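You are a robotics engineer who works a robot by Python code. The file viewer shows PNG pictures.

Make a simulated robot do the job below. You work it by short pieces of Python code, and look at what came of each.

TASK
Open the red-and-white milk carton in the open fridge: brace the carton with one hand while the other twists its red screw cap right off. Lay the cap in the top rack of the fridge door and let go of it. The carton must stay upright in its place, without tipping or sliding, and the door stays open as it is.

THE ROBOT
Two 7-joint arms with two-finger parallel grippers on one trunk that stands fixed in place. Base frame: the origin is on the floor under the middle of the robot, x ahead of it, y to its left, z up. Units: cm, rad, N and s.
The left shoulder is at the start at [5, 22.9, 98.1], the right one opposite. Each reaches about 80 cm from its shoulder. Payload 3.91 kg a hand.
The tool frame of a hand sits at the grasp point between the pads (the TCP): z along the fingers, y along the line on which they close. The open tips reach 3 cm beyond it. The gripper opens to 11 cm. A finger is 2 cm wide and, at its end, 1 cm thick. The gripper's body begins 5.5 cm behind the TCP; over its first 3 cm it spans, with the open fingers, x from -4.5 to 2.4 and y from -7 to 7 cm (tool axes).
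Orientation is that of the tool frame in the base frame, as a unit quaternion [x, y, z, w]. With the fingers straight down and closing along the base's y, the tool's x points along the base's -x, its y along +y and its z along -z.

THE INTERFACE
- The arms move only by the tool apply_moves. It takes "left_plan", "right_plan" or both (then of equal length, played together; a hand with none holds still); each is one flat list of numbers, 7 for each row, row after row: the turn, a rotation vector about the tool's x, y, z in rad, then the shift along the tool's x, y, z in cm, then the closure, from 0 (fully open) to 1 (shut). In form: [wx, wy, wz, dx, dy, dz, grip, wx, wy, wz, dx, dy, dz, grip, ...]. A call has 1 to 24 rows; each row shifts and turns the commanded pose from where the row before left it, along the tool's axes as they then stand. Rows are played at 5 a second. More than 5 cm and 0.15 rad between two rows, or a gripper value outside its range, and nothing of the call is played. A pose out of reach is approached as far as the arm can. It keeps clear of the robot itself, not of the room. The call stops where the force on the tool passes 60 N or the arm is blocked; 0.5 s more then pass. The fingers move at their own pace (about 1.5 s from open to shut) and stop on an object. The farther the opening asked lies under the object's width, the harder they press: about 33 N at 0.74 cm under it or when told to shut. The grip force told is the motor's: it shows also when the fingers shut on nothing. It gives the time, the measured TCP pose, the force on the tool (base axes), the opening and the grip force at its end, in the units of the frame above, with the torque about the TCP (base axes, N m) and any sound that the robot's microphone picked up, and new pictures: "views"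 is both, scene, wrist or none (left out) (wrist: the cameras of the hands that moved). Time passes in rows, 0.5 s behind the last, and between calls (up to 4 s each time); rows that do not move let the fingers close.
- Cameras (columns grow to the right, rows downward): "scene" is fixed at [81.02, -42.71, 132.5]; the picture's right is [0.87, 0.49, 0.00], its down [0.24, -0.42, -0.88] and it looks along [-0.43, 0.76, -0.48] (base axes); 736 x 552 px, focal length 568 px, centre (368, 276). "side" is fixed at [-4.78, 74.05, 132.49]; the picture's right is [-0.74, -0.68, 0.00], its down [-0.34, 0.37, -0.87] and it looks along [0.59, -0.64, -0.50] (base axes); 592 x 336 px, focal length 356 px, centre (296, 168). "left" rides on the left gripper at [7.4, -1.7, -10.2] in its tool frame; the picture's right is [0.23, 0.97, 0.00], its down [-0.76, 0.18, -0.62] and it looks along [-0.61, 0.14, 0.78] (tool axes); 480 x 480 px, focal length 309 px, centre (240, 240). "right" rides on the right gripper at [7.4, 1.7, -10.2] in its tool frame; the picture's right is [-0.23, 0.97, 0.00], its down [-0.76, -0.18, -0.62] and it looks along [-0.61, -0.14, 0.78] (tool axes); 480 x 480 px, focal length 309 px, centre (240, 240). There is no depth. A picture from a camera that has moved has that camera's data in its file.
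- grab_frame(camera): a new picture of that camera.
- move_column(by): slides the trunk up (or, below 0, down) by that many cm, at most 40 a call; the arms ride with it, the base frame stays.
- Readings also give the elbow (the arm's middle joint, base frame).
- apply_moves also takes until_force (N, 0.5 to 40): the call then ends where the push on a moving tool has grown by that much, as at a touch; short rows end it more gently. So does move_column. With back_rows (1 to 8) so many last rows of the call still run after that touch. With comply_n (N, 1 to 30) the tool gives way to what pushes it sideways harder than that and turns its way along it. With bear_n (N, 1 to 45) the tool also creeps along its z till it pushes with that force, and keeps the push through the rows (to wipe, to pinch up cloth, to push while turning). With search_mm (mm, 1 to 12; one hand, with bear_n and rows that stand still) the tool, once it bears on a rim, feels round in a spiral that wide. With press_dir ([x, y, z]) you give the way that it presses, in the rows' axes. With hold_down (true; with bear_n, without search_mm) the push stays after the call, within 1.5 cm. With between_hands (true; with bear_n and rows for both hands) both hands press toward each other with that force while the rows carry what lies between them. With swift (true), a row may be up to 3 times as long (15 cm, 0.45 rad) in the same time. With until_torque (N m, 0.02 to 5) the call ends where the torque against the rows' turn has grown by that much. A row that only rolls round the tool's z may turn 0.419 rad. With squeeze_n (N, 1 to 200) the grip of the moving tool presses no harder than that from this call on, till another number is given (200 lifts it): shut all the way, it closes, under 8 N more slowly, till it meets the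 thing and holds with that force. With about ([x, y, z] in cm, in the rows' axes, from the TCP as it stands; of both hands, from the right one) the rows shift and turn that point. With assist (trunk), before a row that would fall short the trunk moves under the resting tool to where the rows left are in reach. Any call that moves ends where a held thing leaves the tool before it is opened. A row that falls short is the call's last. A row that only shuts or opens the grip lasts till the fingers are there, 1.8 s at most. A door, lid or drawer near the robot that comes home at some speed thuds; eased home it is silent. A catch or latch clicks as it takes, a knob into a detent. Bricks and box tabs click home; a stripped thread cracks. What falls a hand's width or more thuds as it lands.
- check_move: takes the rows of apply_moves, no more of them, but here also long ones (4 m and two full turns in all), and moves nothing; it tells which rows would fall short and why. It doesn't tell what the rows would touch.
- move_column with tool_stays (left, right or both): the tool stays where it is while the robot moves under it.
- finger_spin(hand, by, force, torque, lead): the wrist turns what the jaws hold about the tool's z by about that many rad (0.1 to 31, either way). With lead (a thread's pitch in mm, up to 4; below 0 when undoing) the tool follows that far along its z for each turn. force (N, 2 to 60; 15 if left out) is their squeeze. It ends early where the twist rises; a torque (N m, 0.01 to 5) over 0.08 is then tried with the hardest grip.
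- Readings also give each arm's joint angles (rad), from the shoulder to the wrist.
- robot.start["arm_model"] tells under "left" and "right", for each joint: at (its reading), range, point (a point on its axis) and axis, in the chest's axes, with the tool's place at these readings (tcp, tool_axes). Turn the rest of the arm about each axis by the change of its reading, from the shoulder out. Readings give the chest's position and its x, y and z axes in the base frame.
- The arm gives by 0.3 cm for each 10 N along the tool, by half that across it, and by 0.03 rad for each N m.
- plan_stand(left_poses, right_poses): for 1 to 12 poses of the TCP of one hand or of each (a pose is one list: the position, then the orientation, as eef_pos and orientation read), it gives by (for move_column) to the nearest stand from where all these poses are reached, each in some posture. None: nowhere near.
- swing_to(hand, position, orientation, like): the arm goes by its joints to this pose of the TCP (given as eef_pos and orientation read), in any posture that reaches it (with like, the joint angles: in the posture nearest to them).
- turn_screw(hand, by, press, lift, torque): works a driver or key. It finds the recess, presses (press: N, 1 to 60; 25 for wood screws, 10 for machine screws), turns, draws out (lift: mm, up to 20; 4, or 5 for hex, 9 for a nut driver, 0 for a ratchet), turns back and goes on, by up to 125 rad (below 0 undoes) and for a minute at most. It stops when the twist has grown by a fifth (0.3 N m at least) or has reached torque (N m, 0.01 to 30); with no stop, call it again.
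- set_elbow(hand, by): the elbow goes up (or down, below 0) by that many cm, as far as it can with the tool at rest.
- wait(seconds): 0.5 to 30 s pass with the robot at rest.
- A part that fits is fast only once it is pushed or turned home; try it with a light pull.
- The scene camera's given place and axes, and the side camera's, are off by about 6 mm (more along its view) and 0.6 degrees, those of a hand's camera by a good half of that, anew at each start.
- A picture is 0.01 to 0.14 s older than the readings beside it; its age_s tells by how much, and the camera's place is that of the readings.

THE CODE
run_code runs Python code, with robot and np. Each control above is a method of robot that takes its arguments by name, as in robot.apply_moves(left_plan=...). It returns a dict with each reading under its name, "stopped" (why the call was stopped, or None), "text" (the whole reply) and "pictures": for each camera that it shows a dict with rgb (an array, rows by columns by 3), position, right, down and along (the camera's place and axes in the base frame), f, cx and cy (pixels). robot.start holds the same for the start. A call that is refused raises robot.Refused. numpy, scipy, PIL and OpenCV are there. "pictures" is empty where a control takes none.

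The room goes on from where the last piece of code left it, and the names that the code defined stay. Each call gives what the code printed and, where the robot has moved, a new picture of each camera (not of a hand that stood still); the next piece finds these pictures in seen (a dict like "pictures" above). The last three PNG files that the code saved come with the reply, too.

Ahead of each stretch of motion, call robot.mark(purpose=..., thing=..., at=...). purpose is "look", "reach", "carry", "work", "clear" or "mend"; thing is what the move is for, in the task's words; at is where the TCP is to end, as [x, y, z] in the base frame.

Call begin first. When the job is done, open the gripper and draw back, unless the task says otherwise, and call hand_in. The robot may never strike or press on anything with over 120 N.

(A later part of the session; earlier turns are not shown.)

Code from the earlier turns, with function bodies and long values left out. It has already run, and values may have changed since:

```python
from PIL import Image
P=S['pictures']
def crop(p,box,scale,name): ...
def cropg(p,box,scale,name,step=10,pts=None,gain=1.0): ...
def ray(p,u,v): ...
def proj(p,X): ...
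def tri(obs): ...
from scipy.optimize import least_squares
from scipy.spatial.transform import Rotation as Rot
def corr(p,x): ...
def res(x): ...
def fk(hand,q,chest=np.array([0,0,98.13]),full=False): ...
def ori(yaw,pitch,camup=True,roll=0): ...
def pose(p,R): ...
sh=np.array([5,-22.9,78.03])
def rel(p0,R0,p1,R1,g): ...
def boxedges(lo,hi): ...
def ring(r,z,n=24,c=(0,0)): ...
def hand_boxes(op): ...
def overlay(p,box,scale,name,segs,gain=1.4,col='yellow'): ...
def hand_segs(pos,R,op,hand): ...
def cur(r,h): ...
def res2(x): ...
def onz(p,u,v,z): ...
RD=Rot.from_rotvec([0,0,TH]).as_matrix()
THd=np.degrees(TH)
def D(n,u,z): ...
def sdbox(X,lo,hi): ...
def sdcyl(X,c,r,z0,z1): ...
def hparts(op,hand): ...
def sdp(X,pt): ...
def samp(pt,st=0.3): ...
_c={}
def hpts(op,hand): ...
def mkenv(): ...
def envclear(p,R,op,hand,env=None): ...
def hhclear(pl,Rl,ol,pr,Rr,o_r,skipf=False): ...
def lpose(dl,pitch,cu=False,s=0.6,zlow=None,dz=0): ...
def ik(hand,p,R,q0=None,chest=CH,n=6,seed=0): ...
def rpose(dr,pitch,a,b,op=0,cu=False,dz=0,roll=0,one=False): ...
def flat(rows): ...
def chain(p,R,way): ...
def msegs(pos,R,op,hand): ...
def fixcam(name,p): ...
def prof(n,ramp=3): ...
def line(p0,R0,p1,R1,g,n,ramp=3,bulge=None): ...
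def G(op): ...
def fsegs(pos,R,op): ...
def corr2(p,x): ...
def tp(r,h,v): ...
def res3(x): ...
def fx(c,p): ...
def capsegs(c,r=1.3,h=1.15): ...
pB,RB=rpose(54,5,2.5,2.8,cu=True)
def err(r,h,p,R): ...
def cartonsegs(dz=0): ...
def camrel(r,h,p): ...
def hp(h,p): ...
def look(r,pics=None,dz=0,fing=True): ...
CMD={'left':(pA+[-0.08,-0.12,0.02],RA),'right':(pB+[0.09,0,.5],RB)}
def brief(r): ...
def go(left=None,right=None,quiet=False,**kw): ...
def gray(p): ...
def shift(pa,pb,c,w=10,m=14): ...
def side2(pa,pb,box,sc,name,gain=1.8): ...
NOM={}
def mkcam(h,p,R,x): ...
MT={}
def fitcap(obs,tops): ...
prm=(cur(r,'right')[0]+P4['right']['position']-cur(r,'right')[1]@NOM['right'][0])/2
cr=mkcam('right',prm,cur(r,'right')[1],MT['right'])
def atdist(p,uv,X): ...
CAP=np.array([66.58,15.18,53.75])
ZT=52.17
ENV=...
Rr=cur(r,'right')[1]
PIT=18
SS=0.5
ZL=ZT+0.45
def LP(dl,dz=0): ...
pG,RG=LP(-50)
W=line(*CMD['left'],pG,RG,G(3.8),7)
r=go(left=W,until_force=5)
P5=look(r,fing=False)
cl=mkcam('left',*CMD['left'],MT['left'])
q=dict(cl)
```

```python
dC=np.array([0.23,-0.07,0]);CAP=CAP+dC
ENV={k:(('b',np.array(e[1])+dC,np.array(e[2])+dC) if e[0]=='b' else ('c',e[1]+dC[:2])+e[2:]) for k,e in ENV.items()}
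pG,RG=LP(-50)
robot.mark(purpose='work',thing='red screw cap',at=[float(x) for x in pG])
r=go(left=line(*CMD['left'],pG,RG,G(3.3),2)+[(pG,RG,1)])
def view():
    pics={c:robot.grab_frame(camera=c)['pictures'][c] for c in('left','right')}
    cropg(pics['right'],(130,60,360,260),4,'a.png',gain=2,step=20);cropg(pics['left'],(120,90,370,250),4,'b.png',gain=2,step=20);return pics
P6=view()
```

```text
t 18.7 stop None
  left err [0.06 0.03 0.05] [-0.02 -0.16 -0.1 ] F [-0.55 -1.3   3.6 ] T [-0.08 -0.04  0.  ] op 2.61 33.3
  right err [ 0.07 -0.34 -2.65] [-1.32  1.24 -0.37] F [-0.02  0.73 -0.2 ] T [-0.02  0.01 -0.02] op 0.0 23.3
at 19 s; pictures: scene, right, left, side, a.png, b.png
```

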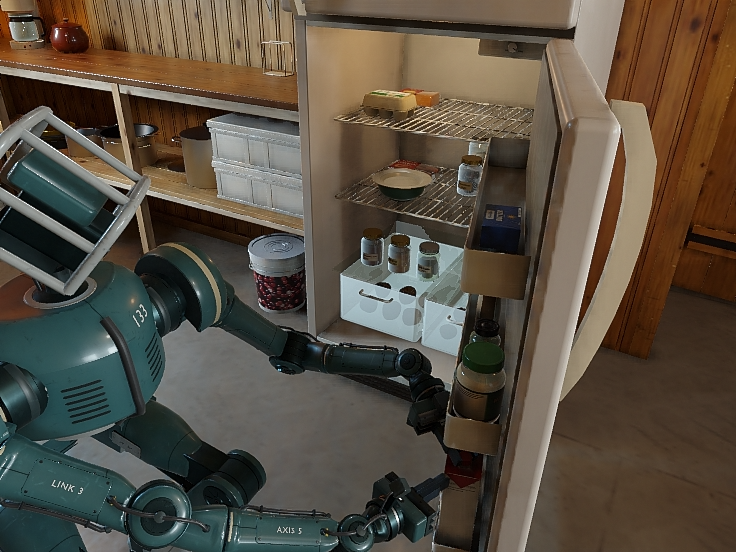

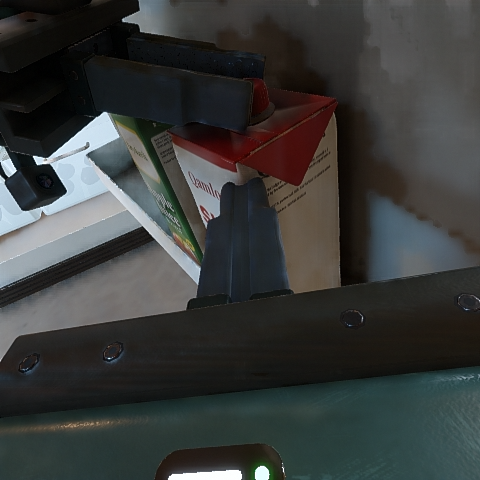

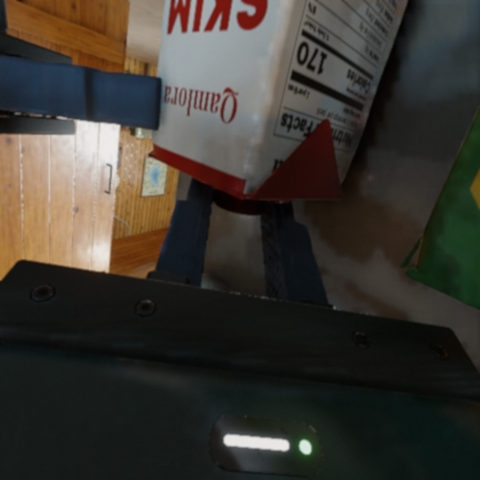

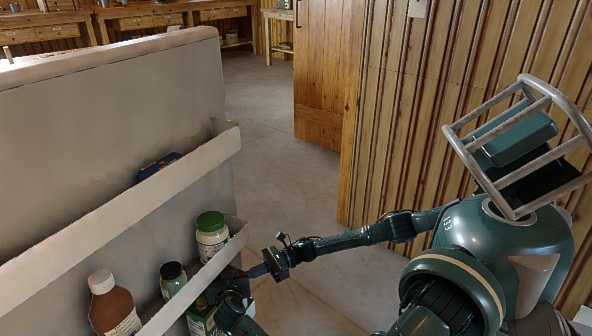

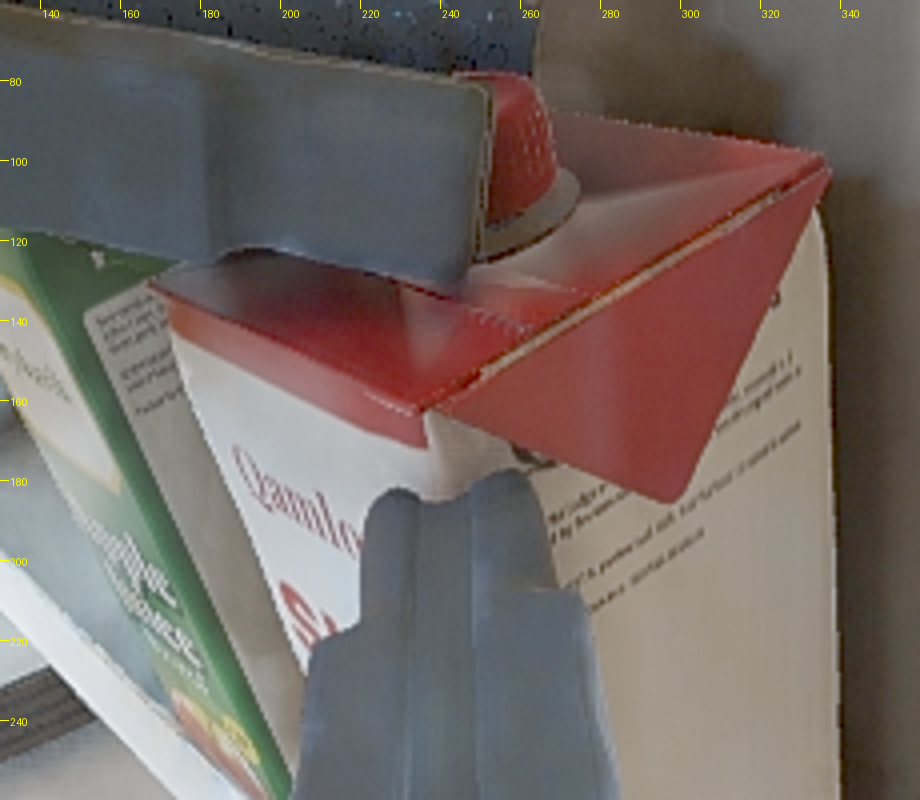

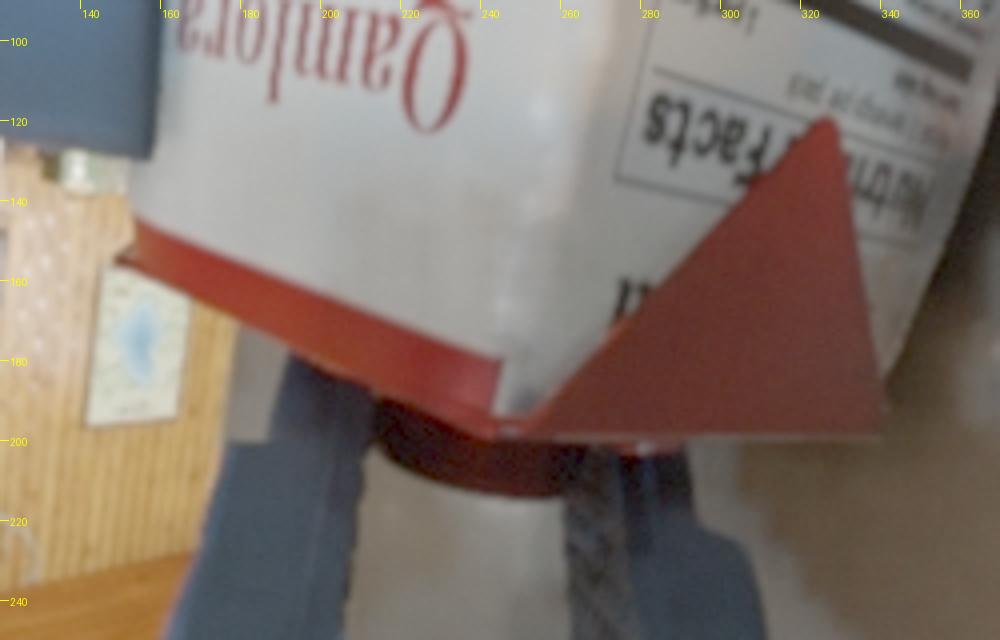

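```python
P6['scene']=seen['scene'];r6=r
for n,c in(('toprack',(462,250)),('botrack',(436,540)),('flap',(465,481)),('handle',(640,110))):
    print(n,shift(P['scene'],P6['scene'],c,w=8))
def rpos(r,pic):
    p,R=cur(r,'right');a=pic['position']-R@NOM['right'][0]
    b=fk('right',r['right_joint angles'],np.array(r['chest position']))[0];print('right pos',RD.T@p,RD.T@a,RD.T@b);return (p+a)/2,R
prm,Rr=rpos(r,P6['right'])
cr=mkcam('right',prm,Rr,MT['right']);cl=mkcam('left',*CMD['left'],MT['left'])
CN={'nf':(-3.2,-3.3),'ff':(-3.2,3.3),'fb':(3.2,3.3),'nb':(3.2,-3.3)}
def fitcarton(obs,z0=None):
    def f(x):
        c,s=np.cos(x[3]),np.sin(x[3]);o=[]
        for p,k,uv in obs:
            a,b=CN[k];o+=list(proj(p,D(x[0]+c*a-s*b,x[1]+s*a+c*b,x[2]))-uv)
        if z0 is not None:o.append((x[2]-z0)/0.1)
        return o
    s=least_squares(f,[66.8,15.1,52.3,0]);return s.x*[1,1,1,57.3],s.fun
oR=[(cr,'nf',(235.5,163)),(cr,'ff',(166.5,130.5)),(cr,'nb',(337,99.5))];oL=[(cl,'nf',(148.5,155)),(cl,'ff',(245,200)),(cl,'fb',(340,200))]
print(fitcarton(oR));print(fitcarton(oR,52.4));print(fitcarton(oL));print(fitcarton(oR+oL))
print('tip',RD.T@(prm+Rr@[-1,0,3]),RD.T@(prm+Rr@[1,0,3]));print(r['text'])
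```

```text
toprack [3.39 0.8  0.91]
botrack [2.74 1.13 0.79]
flap [2.62 0.2  0.83]
handle [4.93 0.18 0.97]
right pos [62.22  9.96 50.57] [62.21 10.1  50.44] [62.21  9.93 50.56]
(array([66.84, 15.28, 52.53,  0.57]), array([-0.08, -0.35, -0.06,  0.25,  0.15,  0.19]))
(array([66.87, 15.33, 52.5 ,  0.57]), array([ 0.03, -0.36,  0.28,  0.35, -0.16,  0.45,  0.95]))
(array([66.95, 14.98, 52.43,  0.72]), array([-0.1 ,  0.39,  0.02, -0.25,  0.08, -0.04]))
(array([66.8 , 15.17, 52.46,  0.77]), array([ 1.44,  2.17,  0.54,  2.23,  1.41,  2.12, -1.18,  1.68,  0.39,
        2.52,  1.85,  1.91]))
tip [63.93 12.37 49.25] [64.04 12.51 51.24]
time: 18.7
left_eef_pos: [59.14, 32.84, 54.55]
left_orientation: [0.246, 0.77, -0.178, 0.561]
left_wrist_force: [-0.2, -1.4, 3.6]
left_torque: [-0.07, -0.06, 0.0]
left_opening: 2.61
left_grip_force: 33.3
left_joint angles: [0.326, 0.607, 0.002, 1.478, 1.478, -0.871, -0.911]
left_elbow: [15.33, 40.69, 54.4]
right_eef_pos: [57.64, 25.47, 50.57]
right_orientation: [0.61, 0.415, 0.558, -0.381]
right_wrist_force: [-0.2, 0.7, -0.2]
right_still pressing with: 20
right_torque: [-0.02, 0.0, -0.02]
right_opening: 0.0
right_grip_force: 23.3
right_joint angles: [0.981, -0.393, -1.122, 0.312, -0.403, 0.529, -2.075]
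right_elbow: [28.87, -9.63, 63.24]
left joints allow a turn about the tool's z of: [2.094, -4.014]
trunk travel left (down, up): [-0.1, 50.2]
chest position: [-0.04, -0.06, 78.01]
chest axes: [[1.0, 0.0, 0.0004], [0.0, 1.0, 0.0002], [-0.0004, -0.0002, 1.0]]
at 19 s; pictures: none, as the robot has not moved
```

```python
CR_=np.array([66.85,15.3,52.35])
def rpose2(dr,pitch,a,b,dz=0,C=None):
    C=CR_ if C is None else C
    R=ori(THd+dr,pitch,True);return D(C[0]-a,C[1]-b,C[2]+dz)-R@np.array([-1,-1,3.]),R
CMD['right']=(prm,Rr)
CL=np.array([CAP[0],CAP[1],ZT])
for dr,pit,a,b in((46,8,2.05,2.3),(46,8,2.3,2.05),(46,8,2.45,1.9),(42,8,2.05,2.3),(50,8,2.05,2.3),(50,8,2.3,2.05),(50,6,2.3,2.1),(53,7,2.3,2.1)):
    p,R=rpose2(dr,pit,a,b)
    t=robot.check_move(right_plan=chain(prm,Rr,[(prm-.8*Rr[:,2]+[0,0,3.7],Rr,1),(p+[0,0,.5],R,1),(p-[0,0,1.2],R,1),(p-[0,0,1.2]+.7*R[:,2],R,1)]))['text']
    p2,_=rpose2(dr,pit-1.5,a,b,C=CL)
    print(dr,pit,a,b,'junction',(CR_-RD.T@(p+R@[-1,0,3]))[:2],round(np.linalg.norm(p-19*R[:,2]-sh),1),[hhclear(*LP(dl),3.1,p2,_,0)[0] for dl in(-50,-40,-30,-26,-22)],t[:110])
```

```text
46 8 2.05 2.3 junction [1.33 2.99] 59.4 [0.22, 0.3, 0.25, 0.2, 0.14] every row is in reach
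46 8 2.3 2.05 junction [1.58 2.74] 59.2 [0.21, 0.27, 0.16, 0.09, 0.0] every row is in reach
46 8 2.45 1.9 junction [1.73 2.59] 59.2 [0.21, 0.25, 0.1, 0.02, -0.08] every row is in reach
42 8 2.05 2.3 junction [1.38 3.04] 58.8 [0.26, 0.31, 0.25, 0.21, 0.15] every row is in reach
50 8 2.05 2.3 junction [1.28 2.94] 60.1 [0.19, 0.3, 0.24, 0.2, 0.14] every row is in reach
50 8 2.3 2.05 junction [1.53 2.69] 59.9 [0.14, 0.27, 0.15, 0.08, -0.0] every row is in reach
50 6 2.3 2.1 junction [1.53 2.74] 60.1 [0.25, 0.38, 0.26, 0.19, 0.11] right hand would fall short: row 4 (row 4: joint 2 at its end (1 is at the shoulder); short by 0.4 cm and 0.0 
53 7 2.3 2.1 junction [1.5 2.7] 60.6 [0.16, 0.28, 0.23, 0.16, 0.07] right hand would fall short: row 4 (row 4: joint 2 at its end (1 is at the shoulder); short by 0.8 cm and 0.0
at 19 s; pictures: scene, side
```

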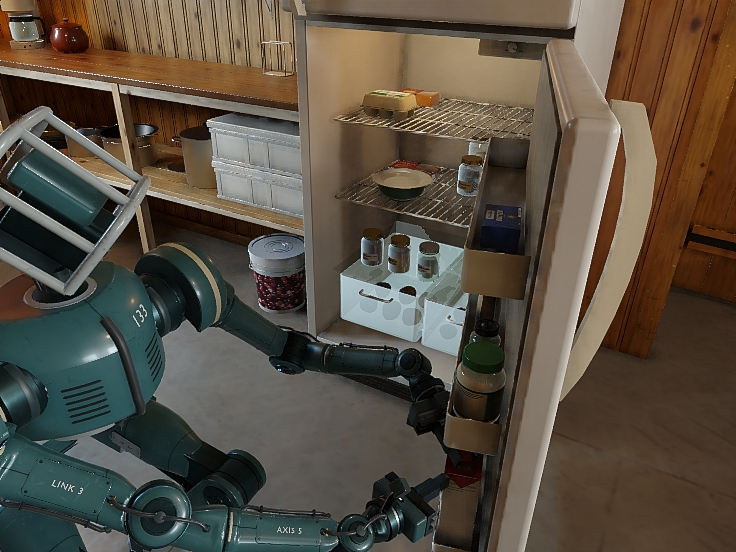

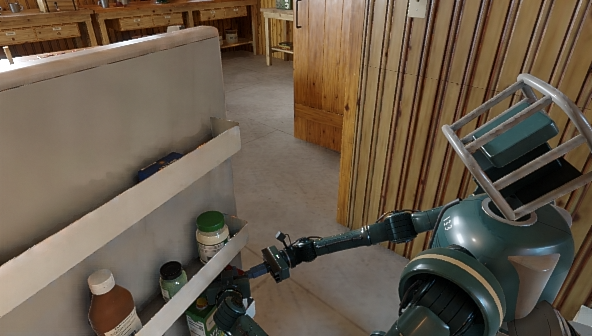

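```python
pB,RB=rpose2(47,6.5,2.15,2.2)
hzr=D(np.cos(np.radians(47)),np.sin(np.radians(47)),0)
pU=pB+[0,0,.6]-1.1*hzr
W=[(prm-.5*hzr+[0,0,.15],Rr,1)]
W+=line(W[0][0],Rr,pU,RB,1,6,ramp=1,bulge=-.3*hzr)
robot.mark(purpose='mend',thing='brace the milk carton',at=[float(x) for x in pB])
r=go(right=W)
print(r['right_joint angles']);P7=view()
prm,Rr=rpos(r,P7['right']);print(RD.T@pU)
```

```text
t 20.3 stop None
  left err [0.06 0.03 0.05] [-0.02 -0.16 -0.1 ] F [ 0.18 -1.29  4.3 ] T [-0.06 -0.06 -0.04] op 2.61 33.1
  right err [-0.04 -0.05  0.04] [ 0.18 -0.27  0.14] F [ 0.17  0.26 -0.6 ] T [0.03 0.02 0.  ] op 0.0 24.0
[0.99, -0.232, -1.26, 0.719, -0.435, 0.169, -1.857]
right pos [62.68  9.47 54.32] [62.77  9.56 54.27] [62.7   9.42 54.24]
[62.73  9.52 54.28]
at 20 s; pictures: scene, right, side, a.png, b.png
```

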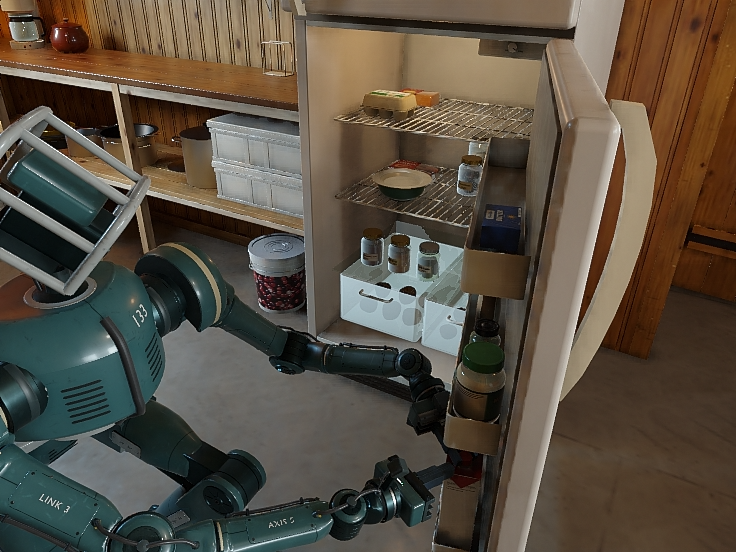

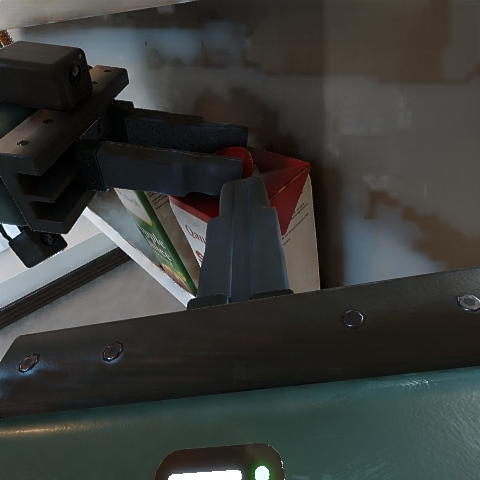

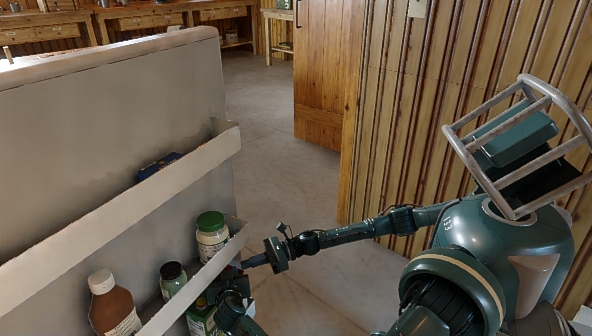

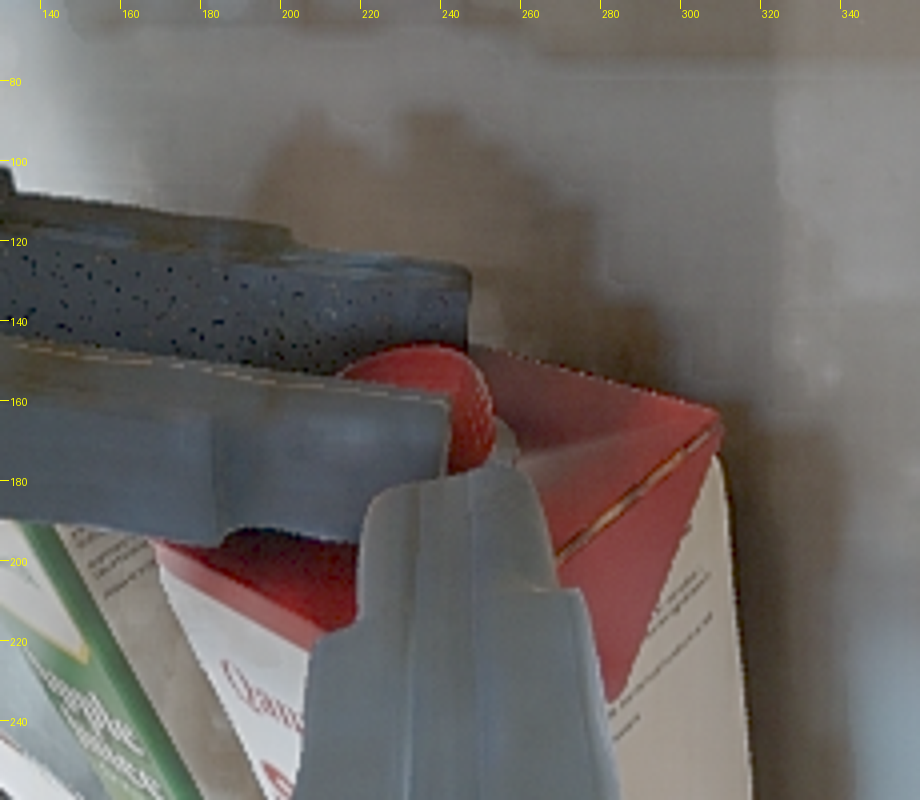

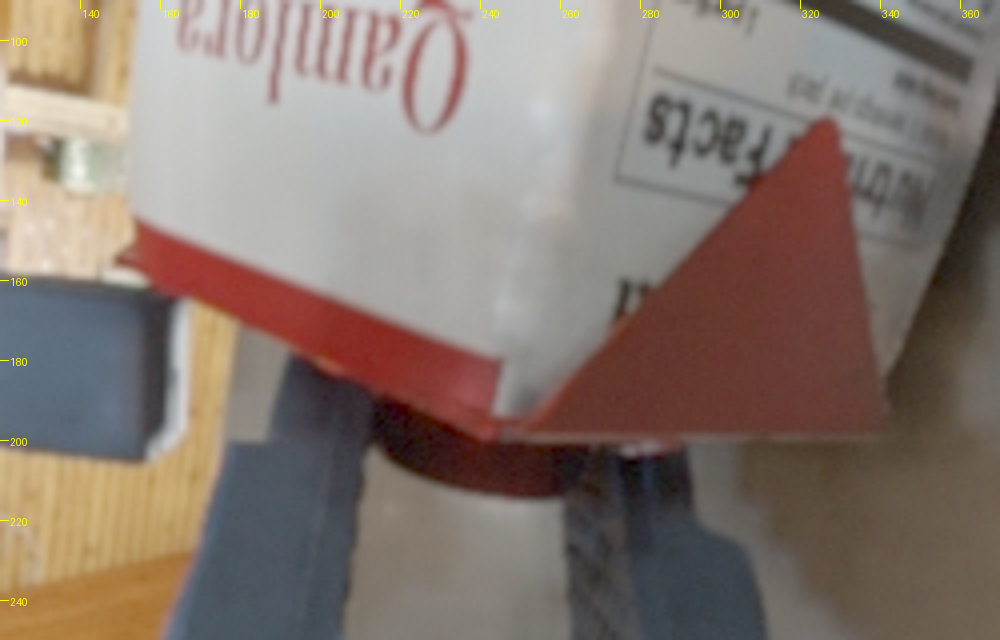

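```python
def hparts(op,hand):
    h=op/2;B={}
    for s in(1,-1):
        for k,(z0,z1,t,w) in enumerate(((0.2,3,1.0,1),(-5.5,0.2,1.45,1),(-6.5,-4.3,1.55,1.2))):
            y=sorted([s*h,s*(h+t)]);B[f'f{s}_{k}']=('b',[-w,y[0],z0],[w,y[1],z1])
    B['body']=('b',[-2.4,-5.6,-9.9],[2.4,5.6,-5.5]);B['box']=('b',[-4.5,-1.3,-9.1],[-2.4,1.3,-5.6])
    B['cable']=('b',[-4.3,-0.4,-15],[-2.4,0.4,-9.1])
    sy=-1.9 if hand=='left' else 1.9
    B['cam']=('b',[6.4,sy-1.4,-12.8],[9.8,sy+1.4,-9.5]);B['rod']=('b',[3,sy*.7-.8,-12.7],[6.5,sy*.7+.8,-11.1])
    B['wrist']=('c',np.zeros(2),3.7,-15,-9.9);B['wrist2']=('c',np.zeros(2),4.7,-23,-15)
    return B
_c.clear()
def look2(r,pics,Lp,Rp,dz=0):
    sg=fsegs(*Lp,r['left_opening'])+fsegs(*Rp,0)+capsegs(D(*CAP)+[0,0,dz])
    q=mkcam('right',*Rp,MT['right']);q['rgb']=pics['right']['rgb'];overlay(q,(150,95,325,230),6,'a.png',sg,gain=2)
    q=mkcam('left',*Lp,MT['left']);q['rgb']=pics['left']['rgb'];overlay(q,(110,125,315,235),6,'b.png',sg,gain=2)
look2(r,P7,CMD['left'],CMD['right'],dz=.15)
```

```text
at 20 s; pictures: a.png, b.png
```

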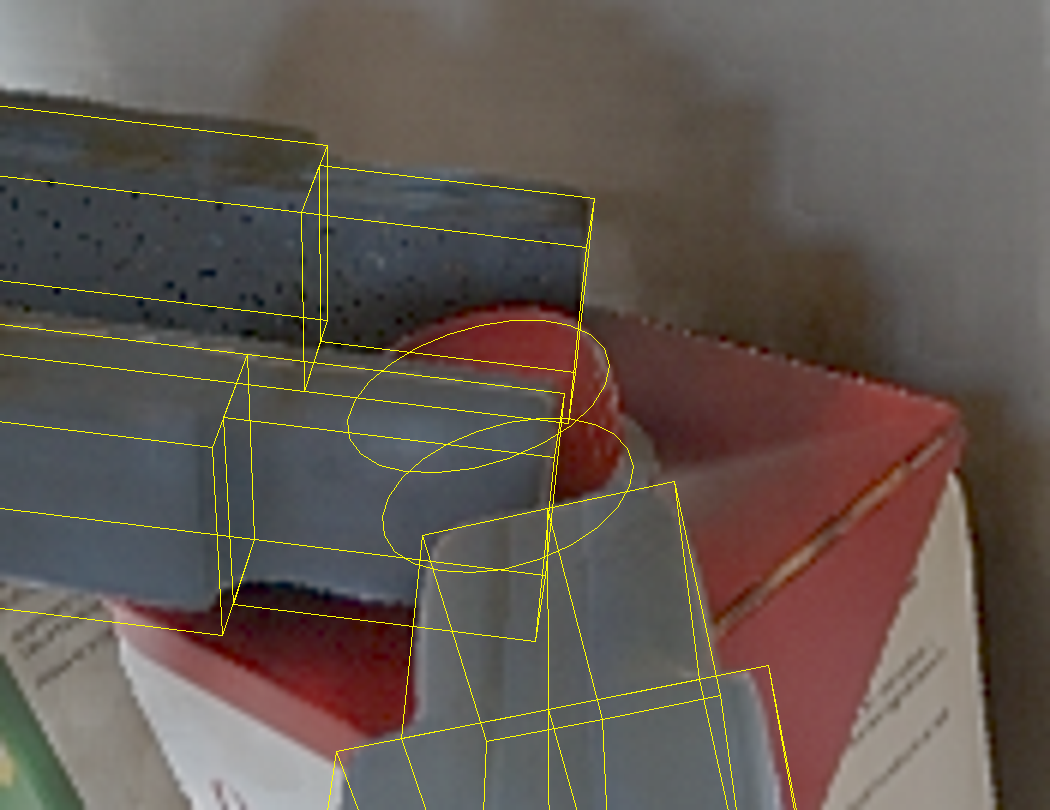

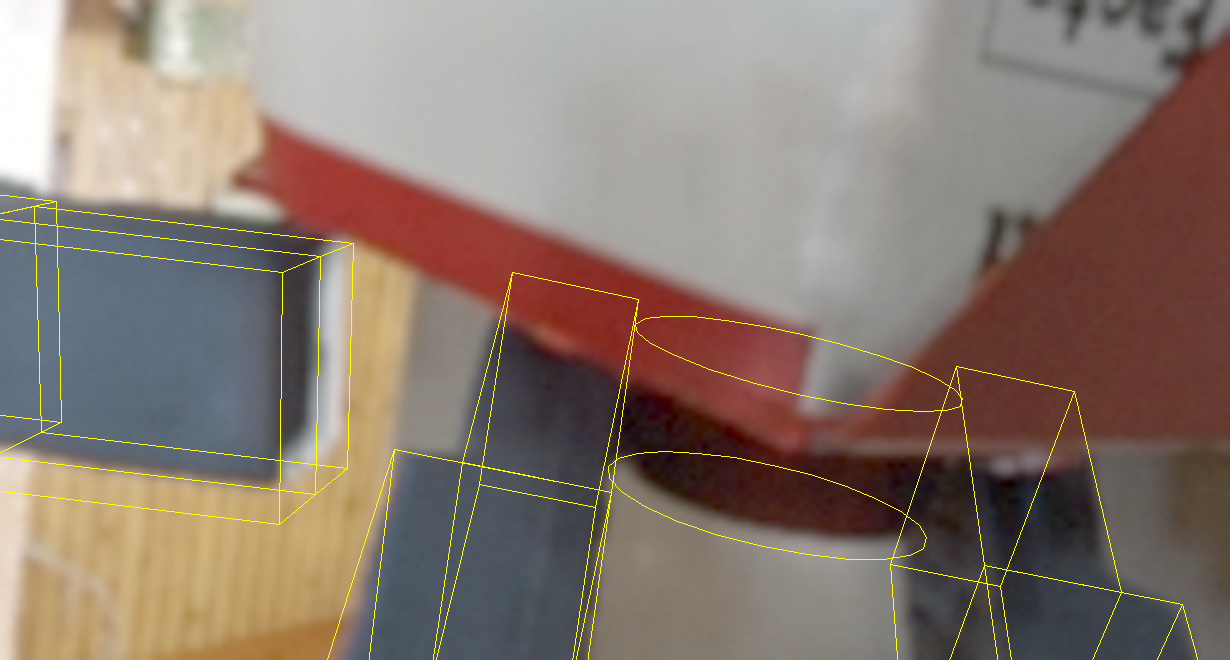

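```python
W=[(pU+.4*hzr,RB,1),(pU+.85*hzr-[0,0,.05],RB,1),(pB+[0,0,.42],RB,1)]+[(pB+[0,0,z],RB,1) for z in(.28,.14,0,-.12,-.24,-.36)]
r=go(right=W,until_force=6)
print(RD.T@tp(r,'right',[-1,-1,3]))
F=RD.T@np.array(r['right_wrist_force'])
if F[2]>2.5 and np.linalg.norm(F[:2])<3.5:
    robot.mark(purpose='work',thing='brace the milk carton',at=[float(x) for x in pB])
    p,R=CMD['right']
    r=go(right=[(p,R,1)]*6,bear_n=17,press_dir=[float(x) for x in R.T@[0,0,-1]],hold_down=True)
    print(RD.T@tp(r,'right',[-1,-1,3]),r['right_joint angles'])
P8=view();prm,Rr=rpos(r,P8['right']);look2(r,P8,CMD['left'],(prm,Rr),dz=.1)
```

```text
t 22.9 stop stopped in row 9 (right hand): the force on the tool changed by as much as was asked; the commanded pose now lies on the row's line, as far along as the tool got
  left err [ 0.02 -0.01  0.09] [ 0.04 -0.19 -0.19] F [ 0.47 -0.95  0.5 ] T [ 0.05  0.02 -0.02] op 2.61 32.8
  right err [0. 0. 0.] [0. 0. 0.] F [ 0.41 -0.42  1.8 ] T [ 0.03 -0.05  0.  ] op 0.0 23.2
  > stopped in row 9 (right hand): the force on the tool changed by as much as was asked; the commanded pose now lies on the row's line, as far along as the tool got
[64.78 13.21 52.32]
right pos [63.55 10.42 53.63] [63.24 10.5  53.63] [63.49 10.23 53.6 ]
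at 23 s; pictures: scene, right, side, a.png, b.png
```

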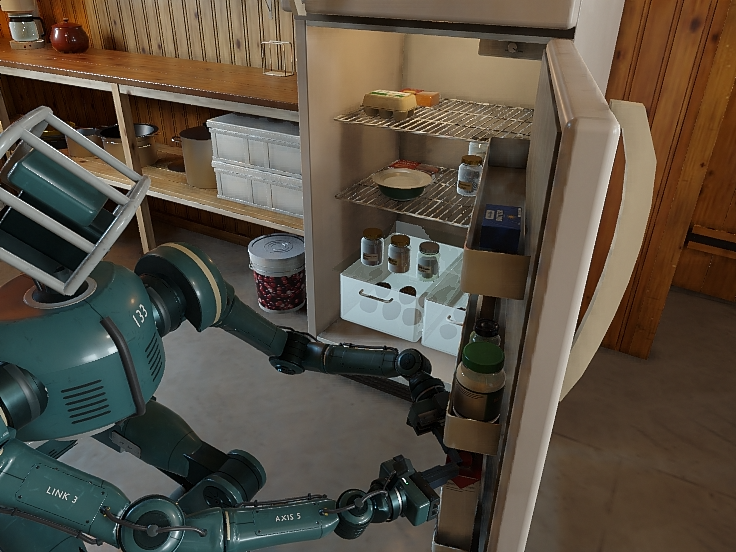

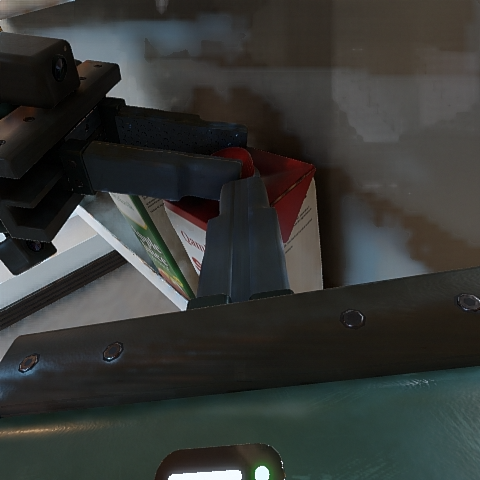

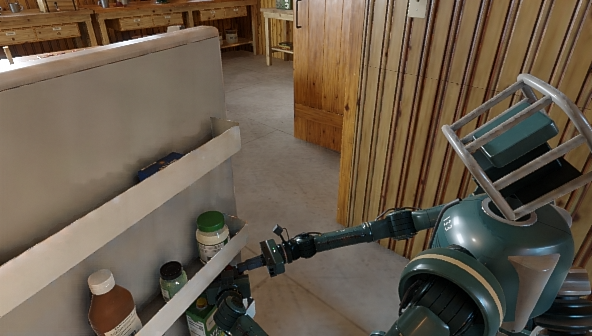

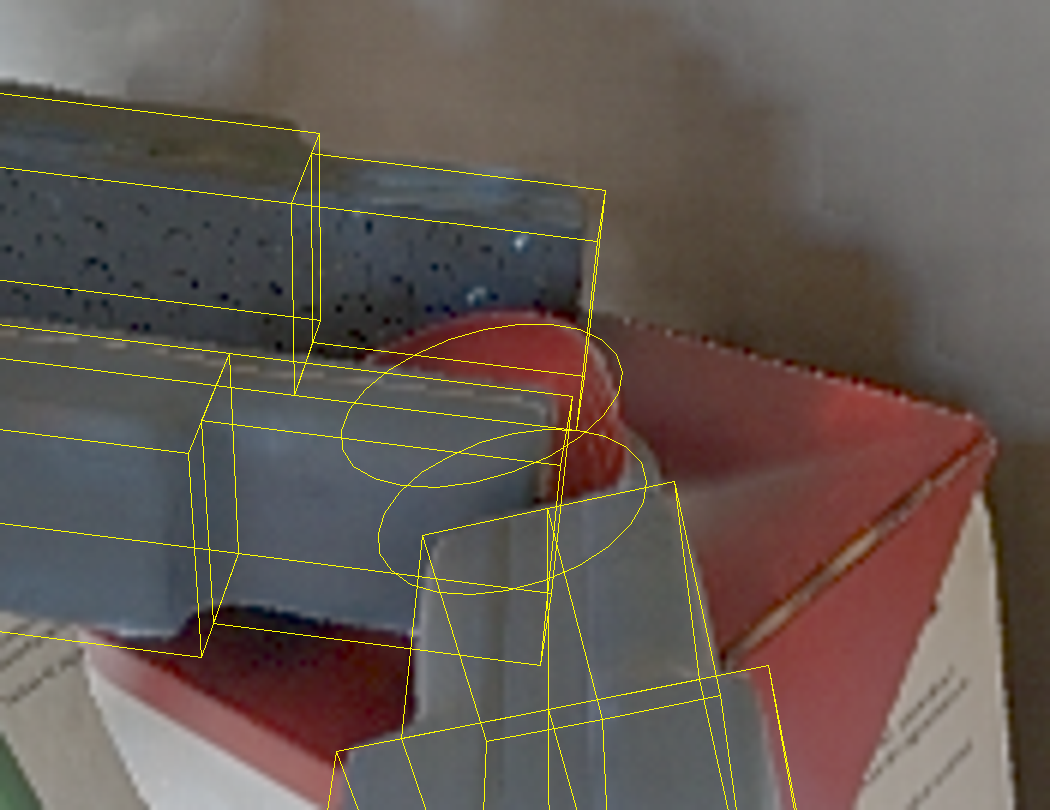

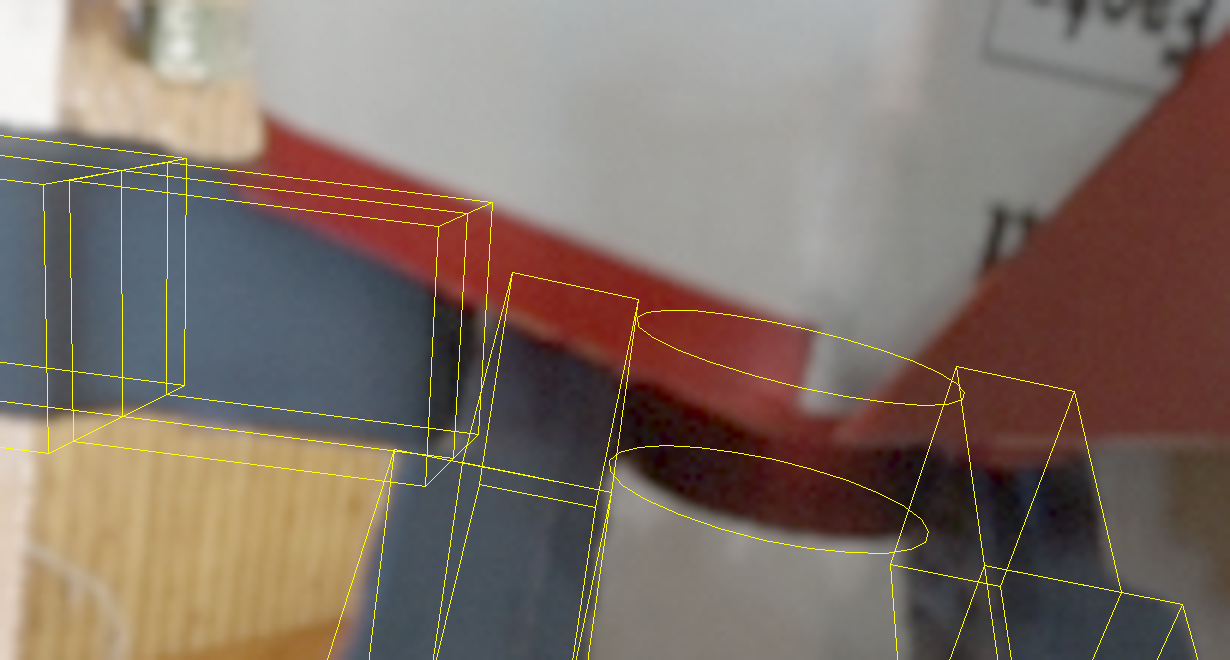

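```python
robot.mark(purpose='work',thing='brace the milk carton',at=[float(x) for x in pB])
p,R=CMD['right']
r=go(right=[(p,R,1)]*7,bear_n=17,press_dir=[float(x) for x in R.T@[0,0,-1]],hold_down=True)
print(RD.T@tp(r,'right',[-1,-1,3]),r['right_joint angles'])
P9=view();prm,Rr=rpos(r,P9['right']);look2(r,P9,CMD['left'],(prm,Rr),dz=.1)
for c in((315,135),(305,60),(230,105),(185,95),(440,230),(130,195)):print(c,shift(P8['left'],P9['left'],c))
for c in((308,170),(190,235),(238,150)):print(c,shift(P8['right'],P9['right'],c))
```

```text
t 24.6 stop None
  left err [-0.05  0.06 -0.08] [ 0.12 -0.06 -0.18] F [-0.4  -1.14 -6.6 ] T [ 0.09  0.05 -0.02] op 2.61 32.4
  right err [0. 0. 0.] [0. 0. 0.] F [ 0.7  -2.05 16.3 ] T [ 0.34 -0.32 -0.01] op 0.0 23.0
[64.75 13.27 52.16] [0.963, -0.349, -1.112, 0.513, -0.449, 0.293, -2.007]
right pos [63.52 10.45 53.41] [63.4  10.5  53.34] [63.4  10.44 53.27]
(315, 135) [ 0.67 -2.48  0.97]
(305, 60) [ 0.68 -2.45  0.97]
(230, 105) [ 0.78 -3.11  0.98]
(185, 95) [ 0.4  -1.57  0.89]
(440, 230) [0.24 2.21 0.97]
(130, 195) [ 0.34 -1.98  0.99]
(308, 170) [1.94 2.19 0.87]
(190, 235) [1.   1.92 0.97]
(238, 150) [1.07 0.12 0.88]
at 25 s; pictures: scene, side, a.png, b.png
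```

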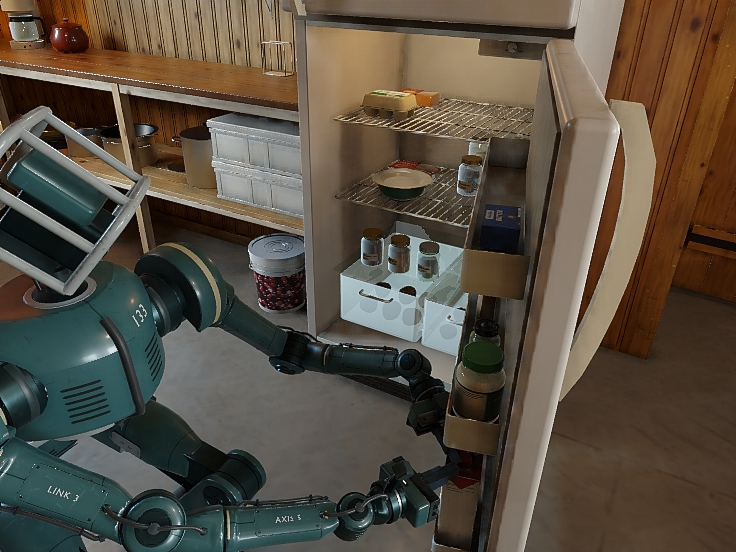

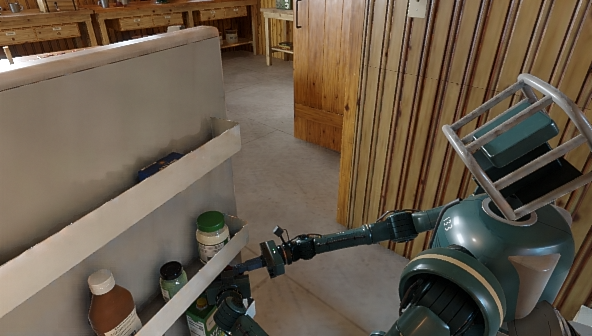

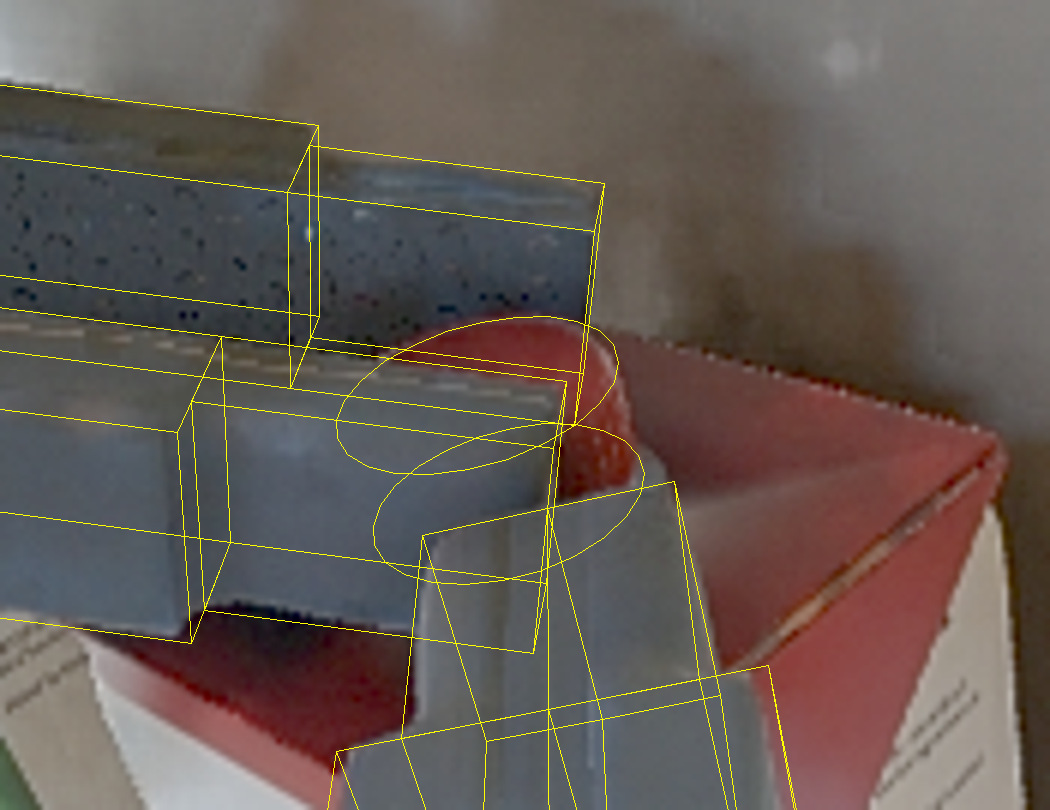

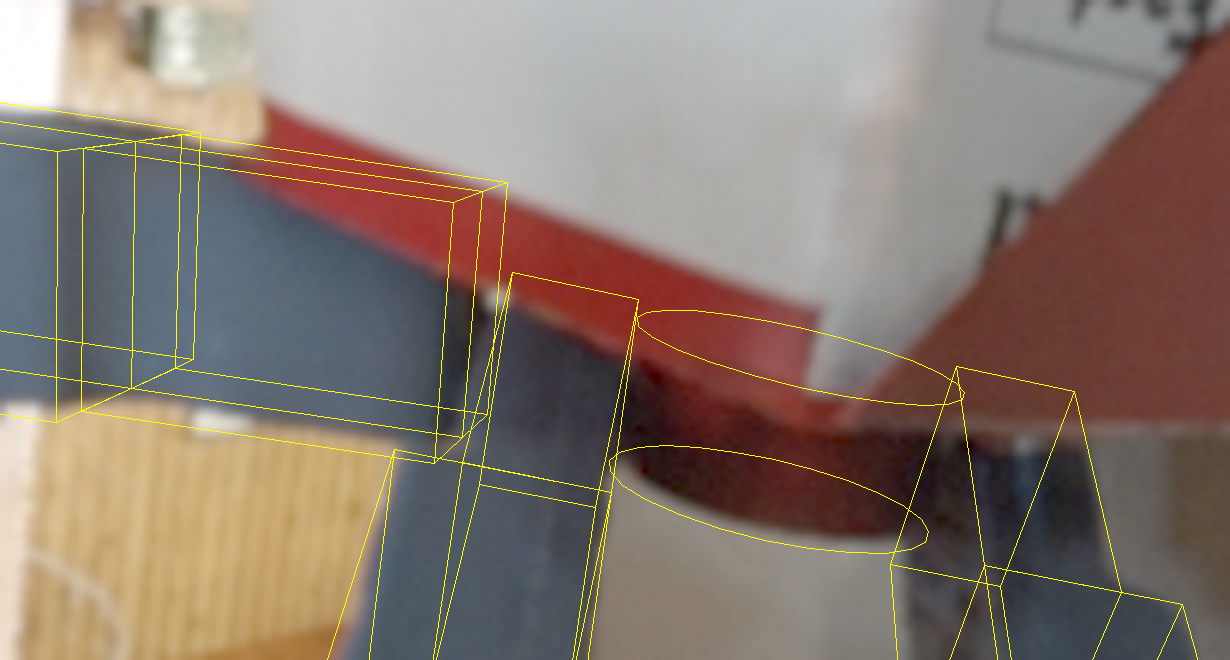

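```python
def arc(d0,d1,n,g,z0=0,z1=0,ramp=1): return [(*LP(d0+(d1-d0)*t,z0+(z1-z0)*t),g) for t in prof(n,ramp)]
robot.mark(purpose='work',thing='red screw cap',at=[float(x) for x in LP(-26)[0]])
r=go(left=arc(-50,-40,5,1,-0.1,-0.18))
def watch():
    pics=view()
    print('carton in right cam',[shift(P9['right'],pics['right'],c) for c in((308,170),(190,235),(300,235))])
    return pics
P10=watch()
```

```text
t 25.8 stop None
  left err [0.05 0.04 0.25] [ 0.11 -0.39 -0.68] F [2.1  1.31 0.1 ] T [ 0.18  0.12 -0.24] op 2.61 32.8
  right err [-0.12  0.13 -0.11] [ 0.1  -0.05  0.11] F [-1.7  -1.73 17.2 ] T [ 0.37 -0.31 -0.02] op 0.0 23.3
carton in right cam [array([ 0.53, -4.95,  0.76]), array([-2.96, -5.06,  0.65]), array([ 3.92, -6.17,  0.82])]
at 26 s; pictures: scene, left, side, a.png, b.png
```

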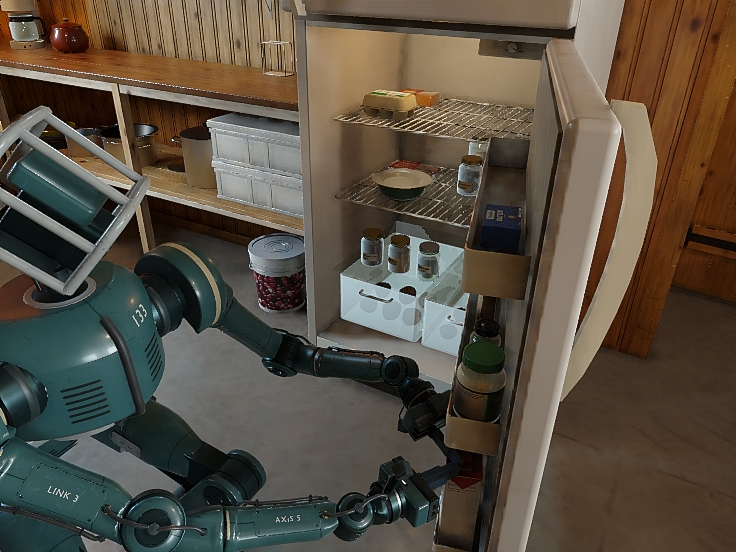

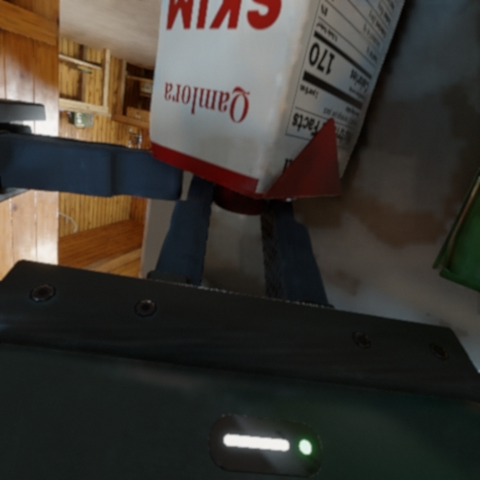

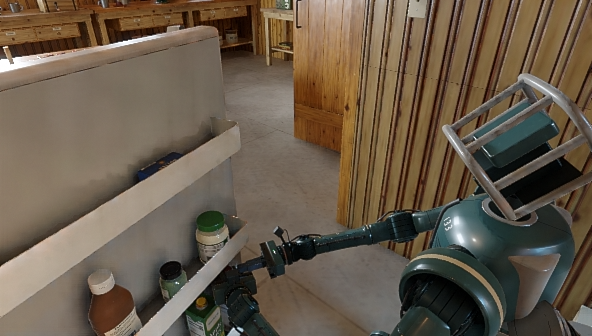

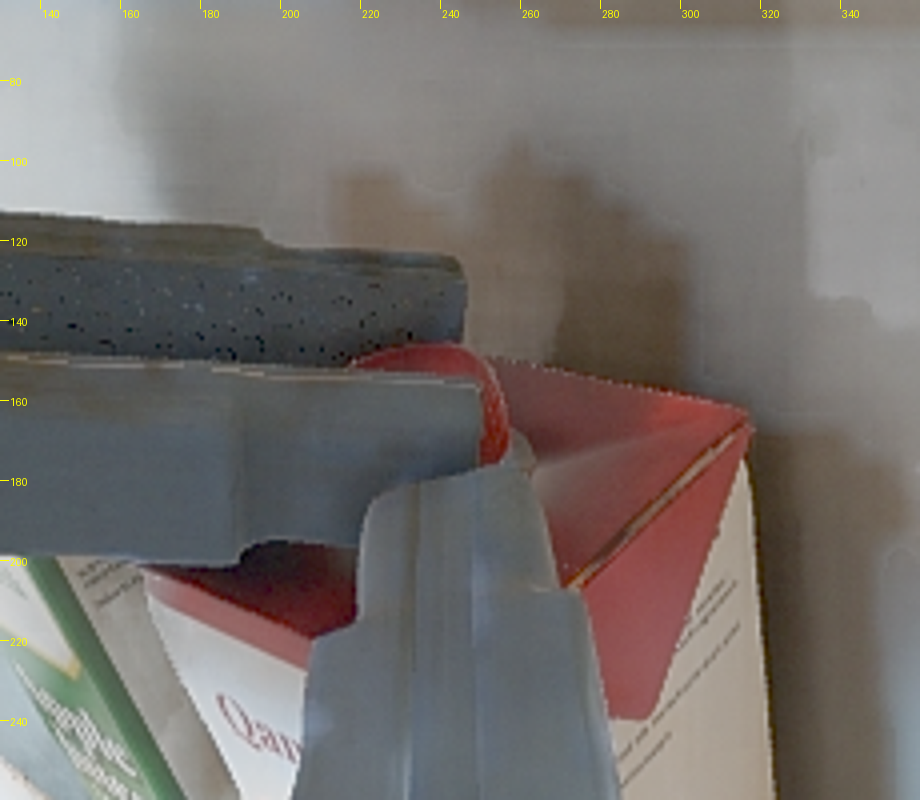

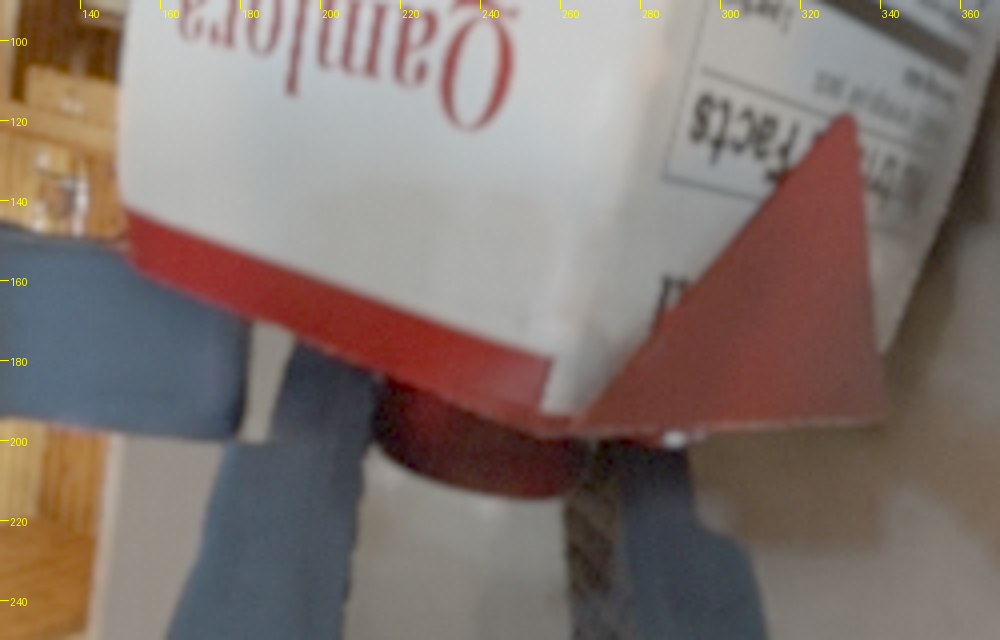

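```python
P10['scene']=seen['scene'];r10=r
for n,c in(('toprack',(462,250)),('botrack',(436,540)),('flap',(465,481)),('handle',(640,110))):
    print(n,shift(P['scene'],P10['scene'],c,w=8))
P10b={c:robot.grab_frame(camera=c)['pictures'][c] for c in('left','right')}
print([shift(P10['right'],P10b['right'],c) for c in((308,170),(190,235),(300,235))])
prm,Rr=rpos(r,P10['right']);print(r['right_joint angles'])
def stack(pl_,box,sc,name,gain=2):
    ims=[]
    for p in pl_: cropg(p,box,sc,name,gain=gain);ims.append(np.array(Image.open(name)))
    Image.fromarray(np.vstack(ims)).save(name)
stack([P9['right'],P10b['right']],(150,130,330,250),5,'a.png')
stack([P9['left'],P10b['left']],(120,110,350,225),5,'b.png')
side2(P6['scene'],P10['scene'],(420,440,495,552),8,'c.png')
```

```text
toprack [3.98 0.9  0.92]
botrack [2.7  1.25 0.85]
flap [4.16 1.12 0.85]
handle [6.   0.82 0.95]
[array([0.02, 0.03, 1.  ]), array([-0.02,  0.01,  1.  ]), array([-0.02, -0.02,  1.  ])]
right pos [63.4  10.59 53.3 ] [63.35 10.51 53.17] [63.39 10.38 53.29]
[0.962, -0.347, -1.11, 0.515, -0.449, 0.295, -2.012]
at 26 s; pictures: a.png, b.png, c.png
```

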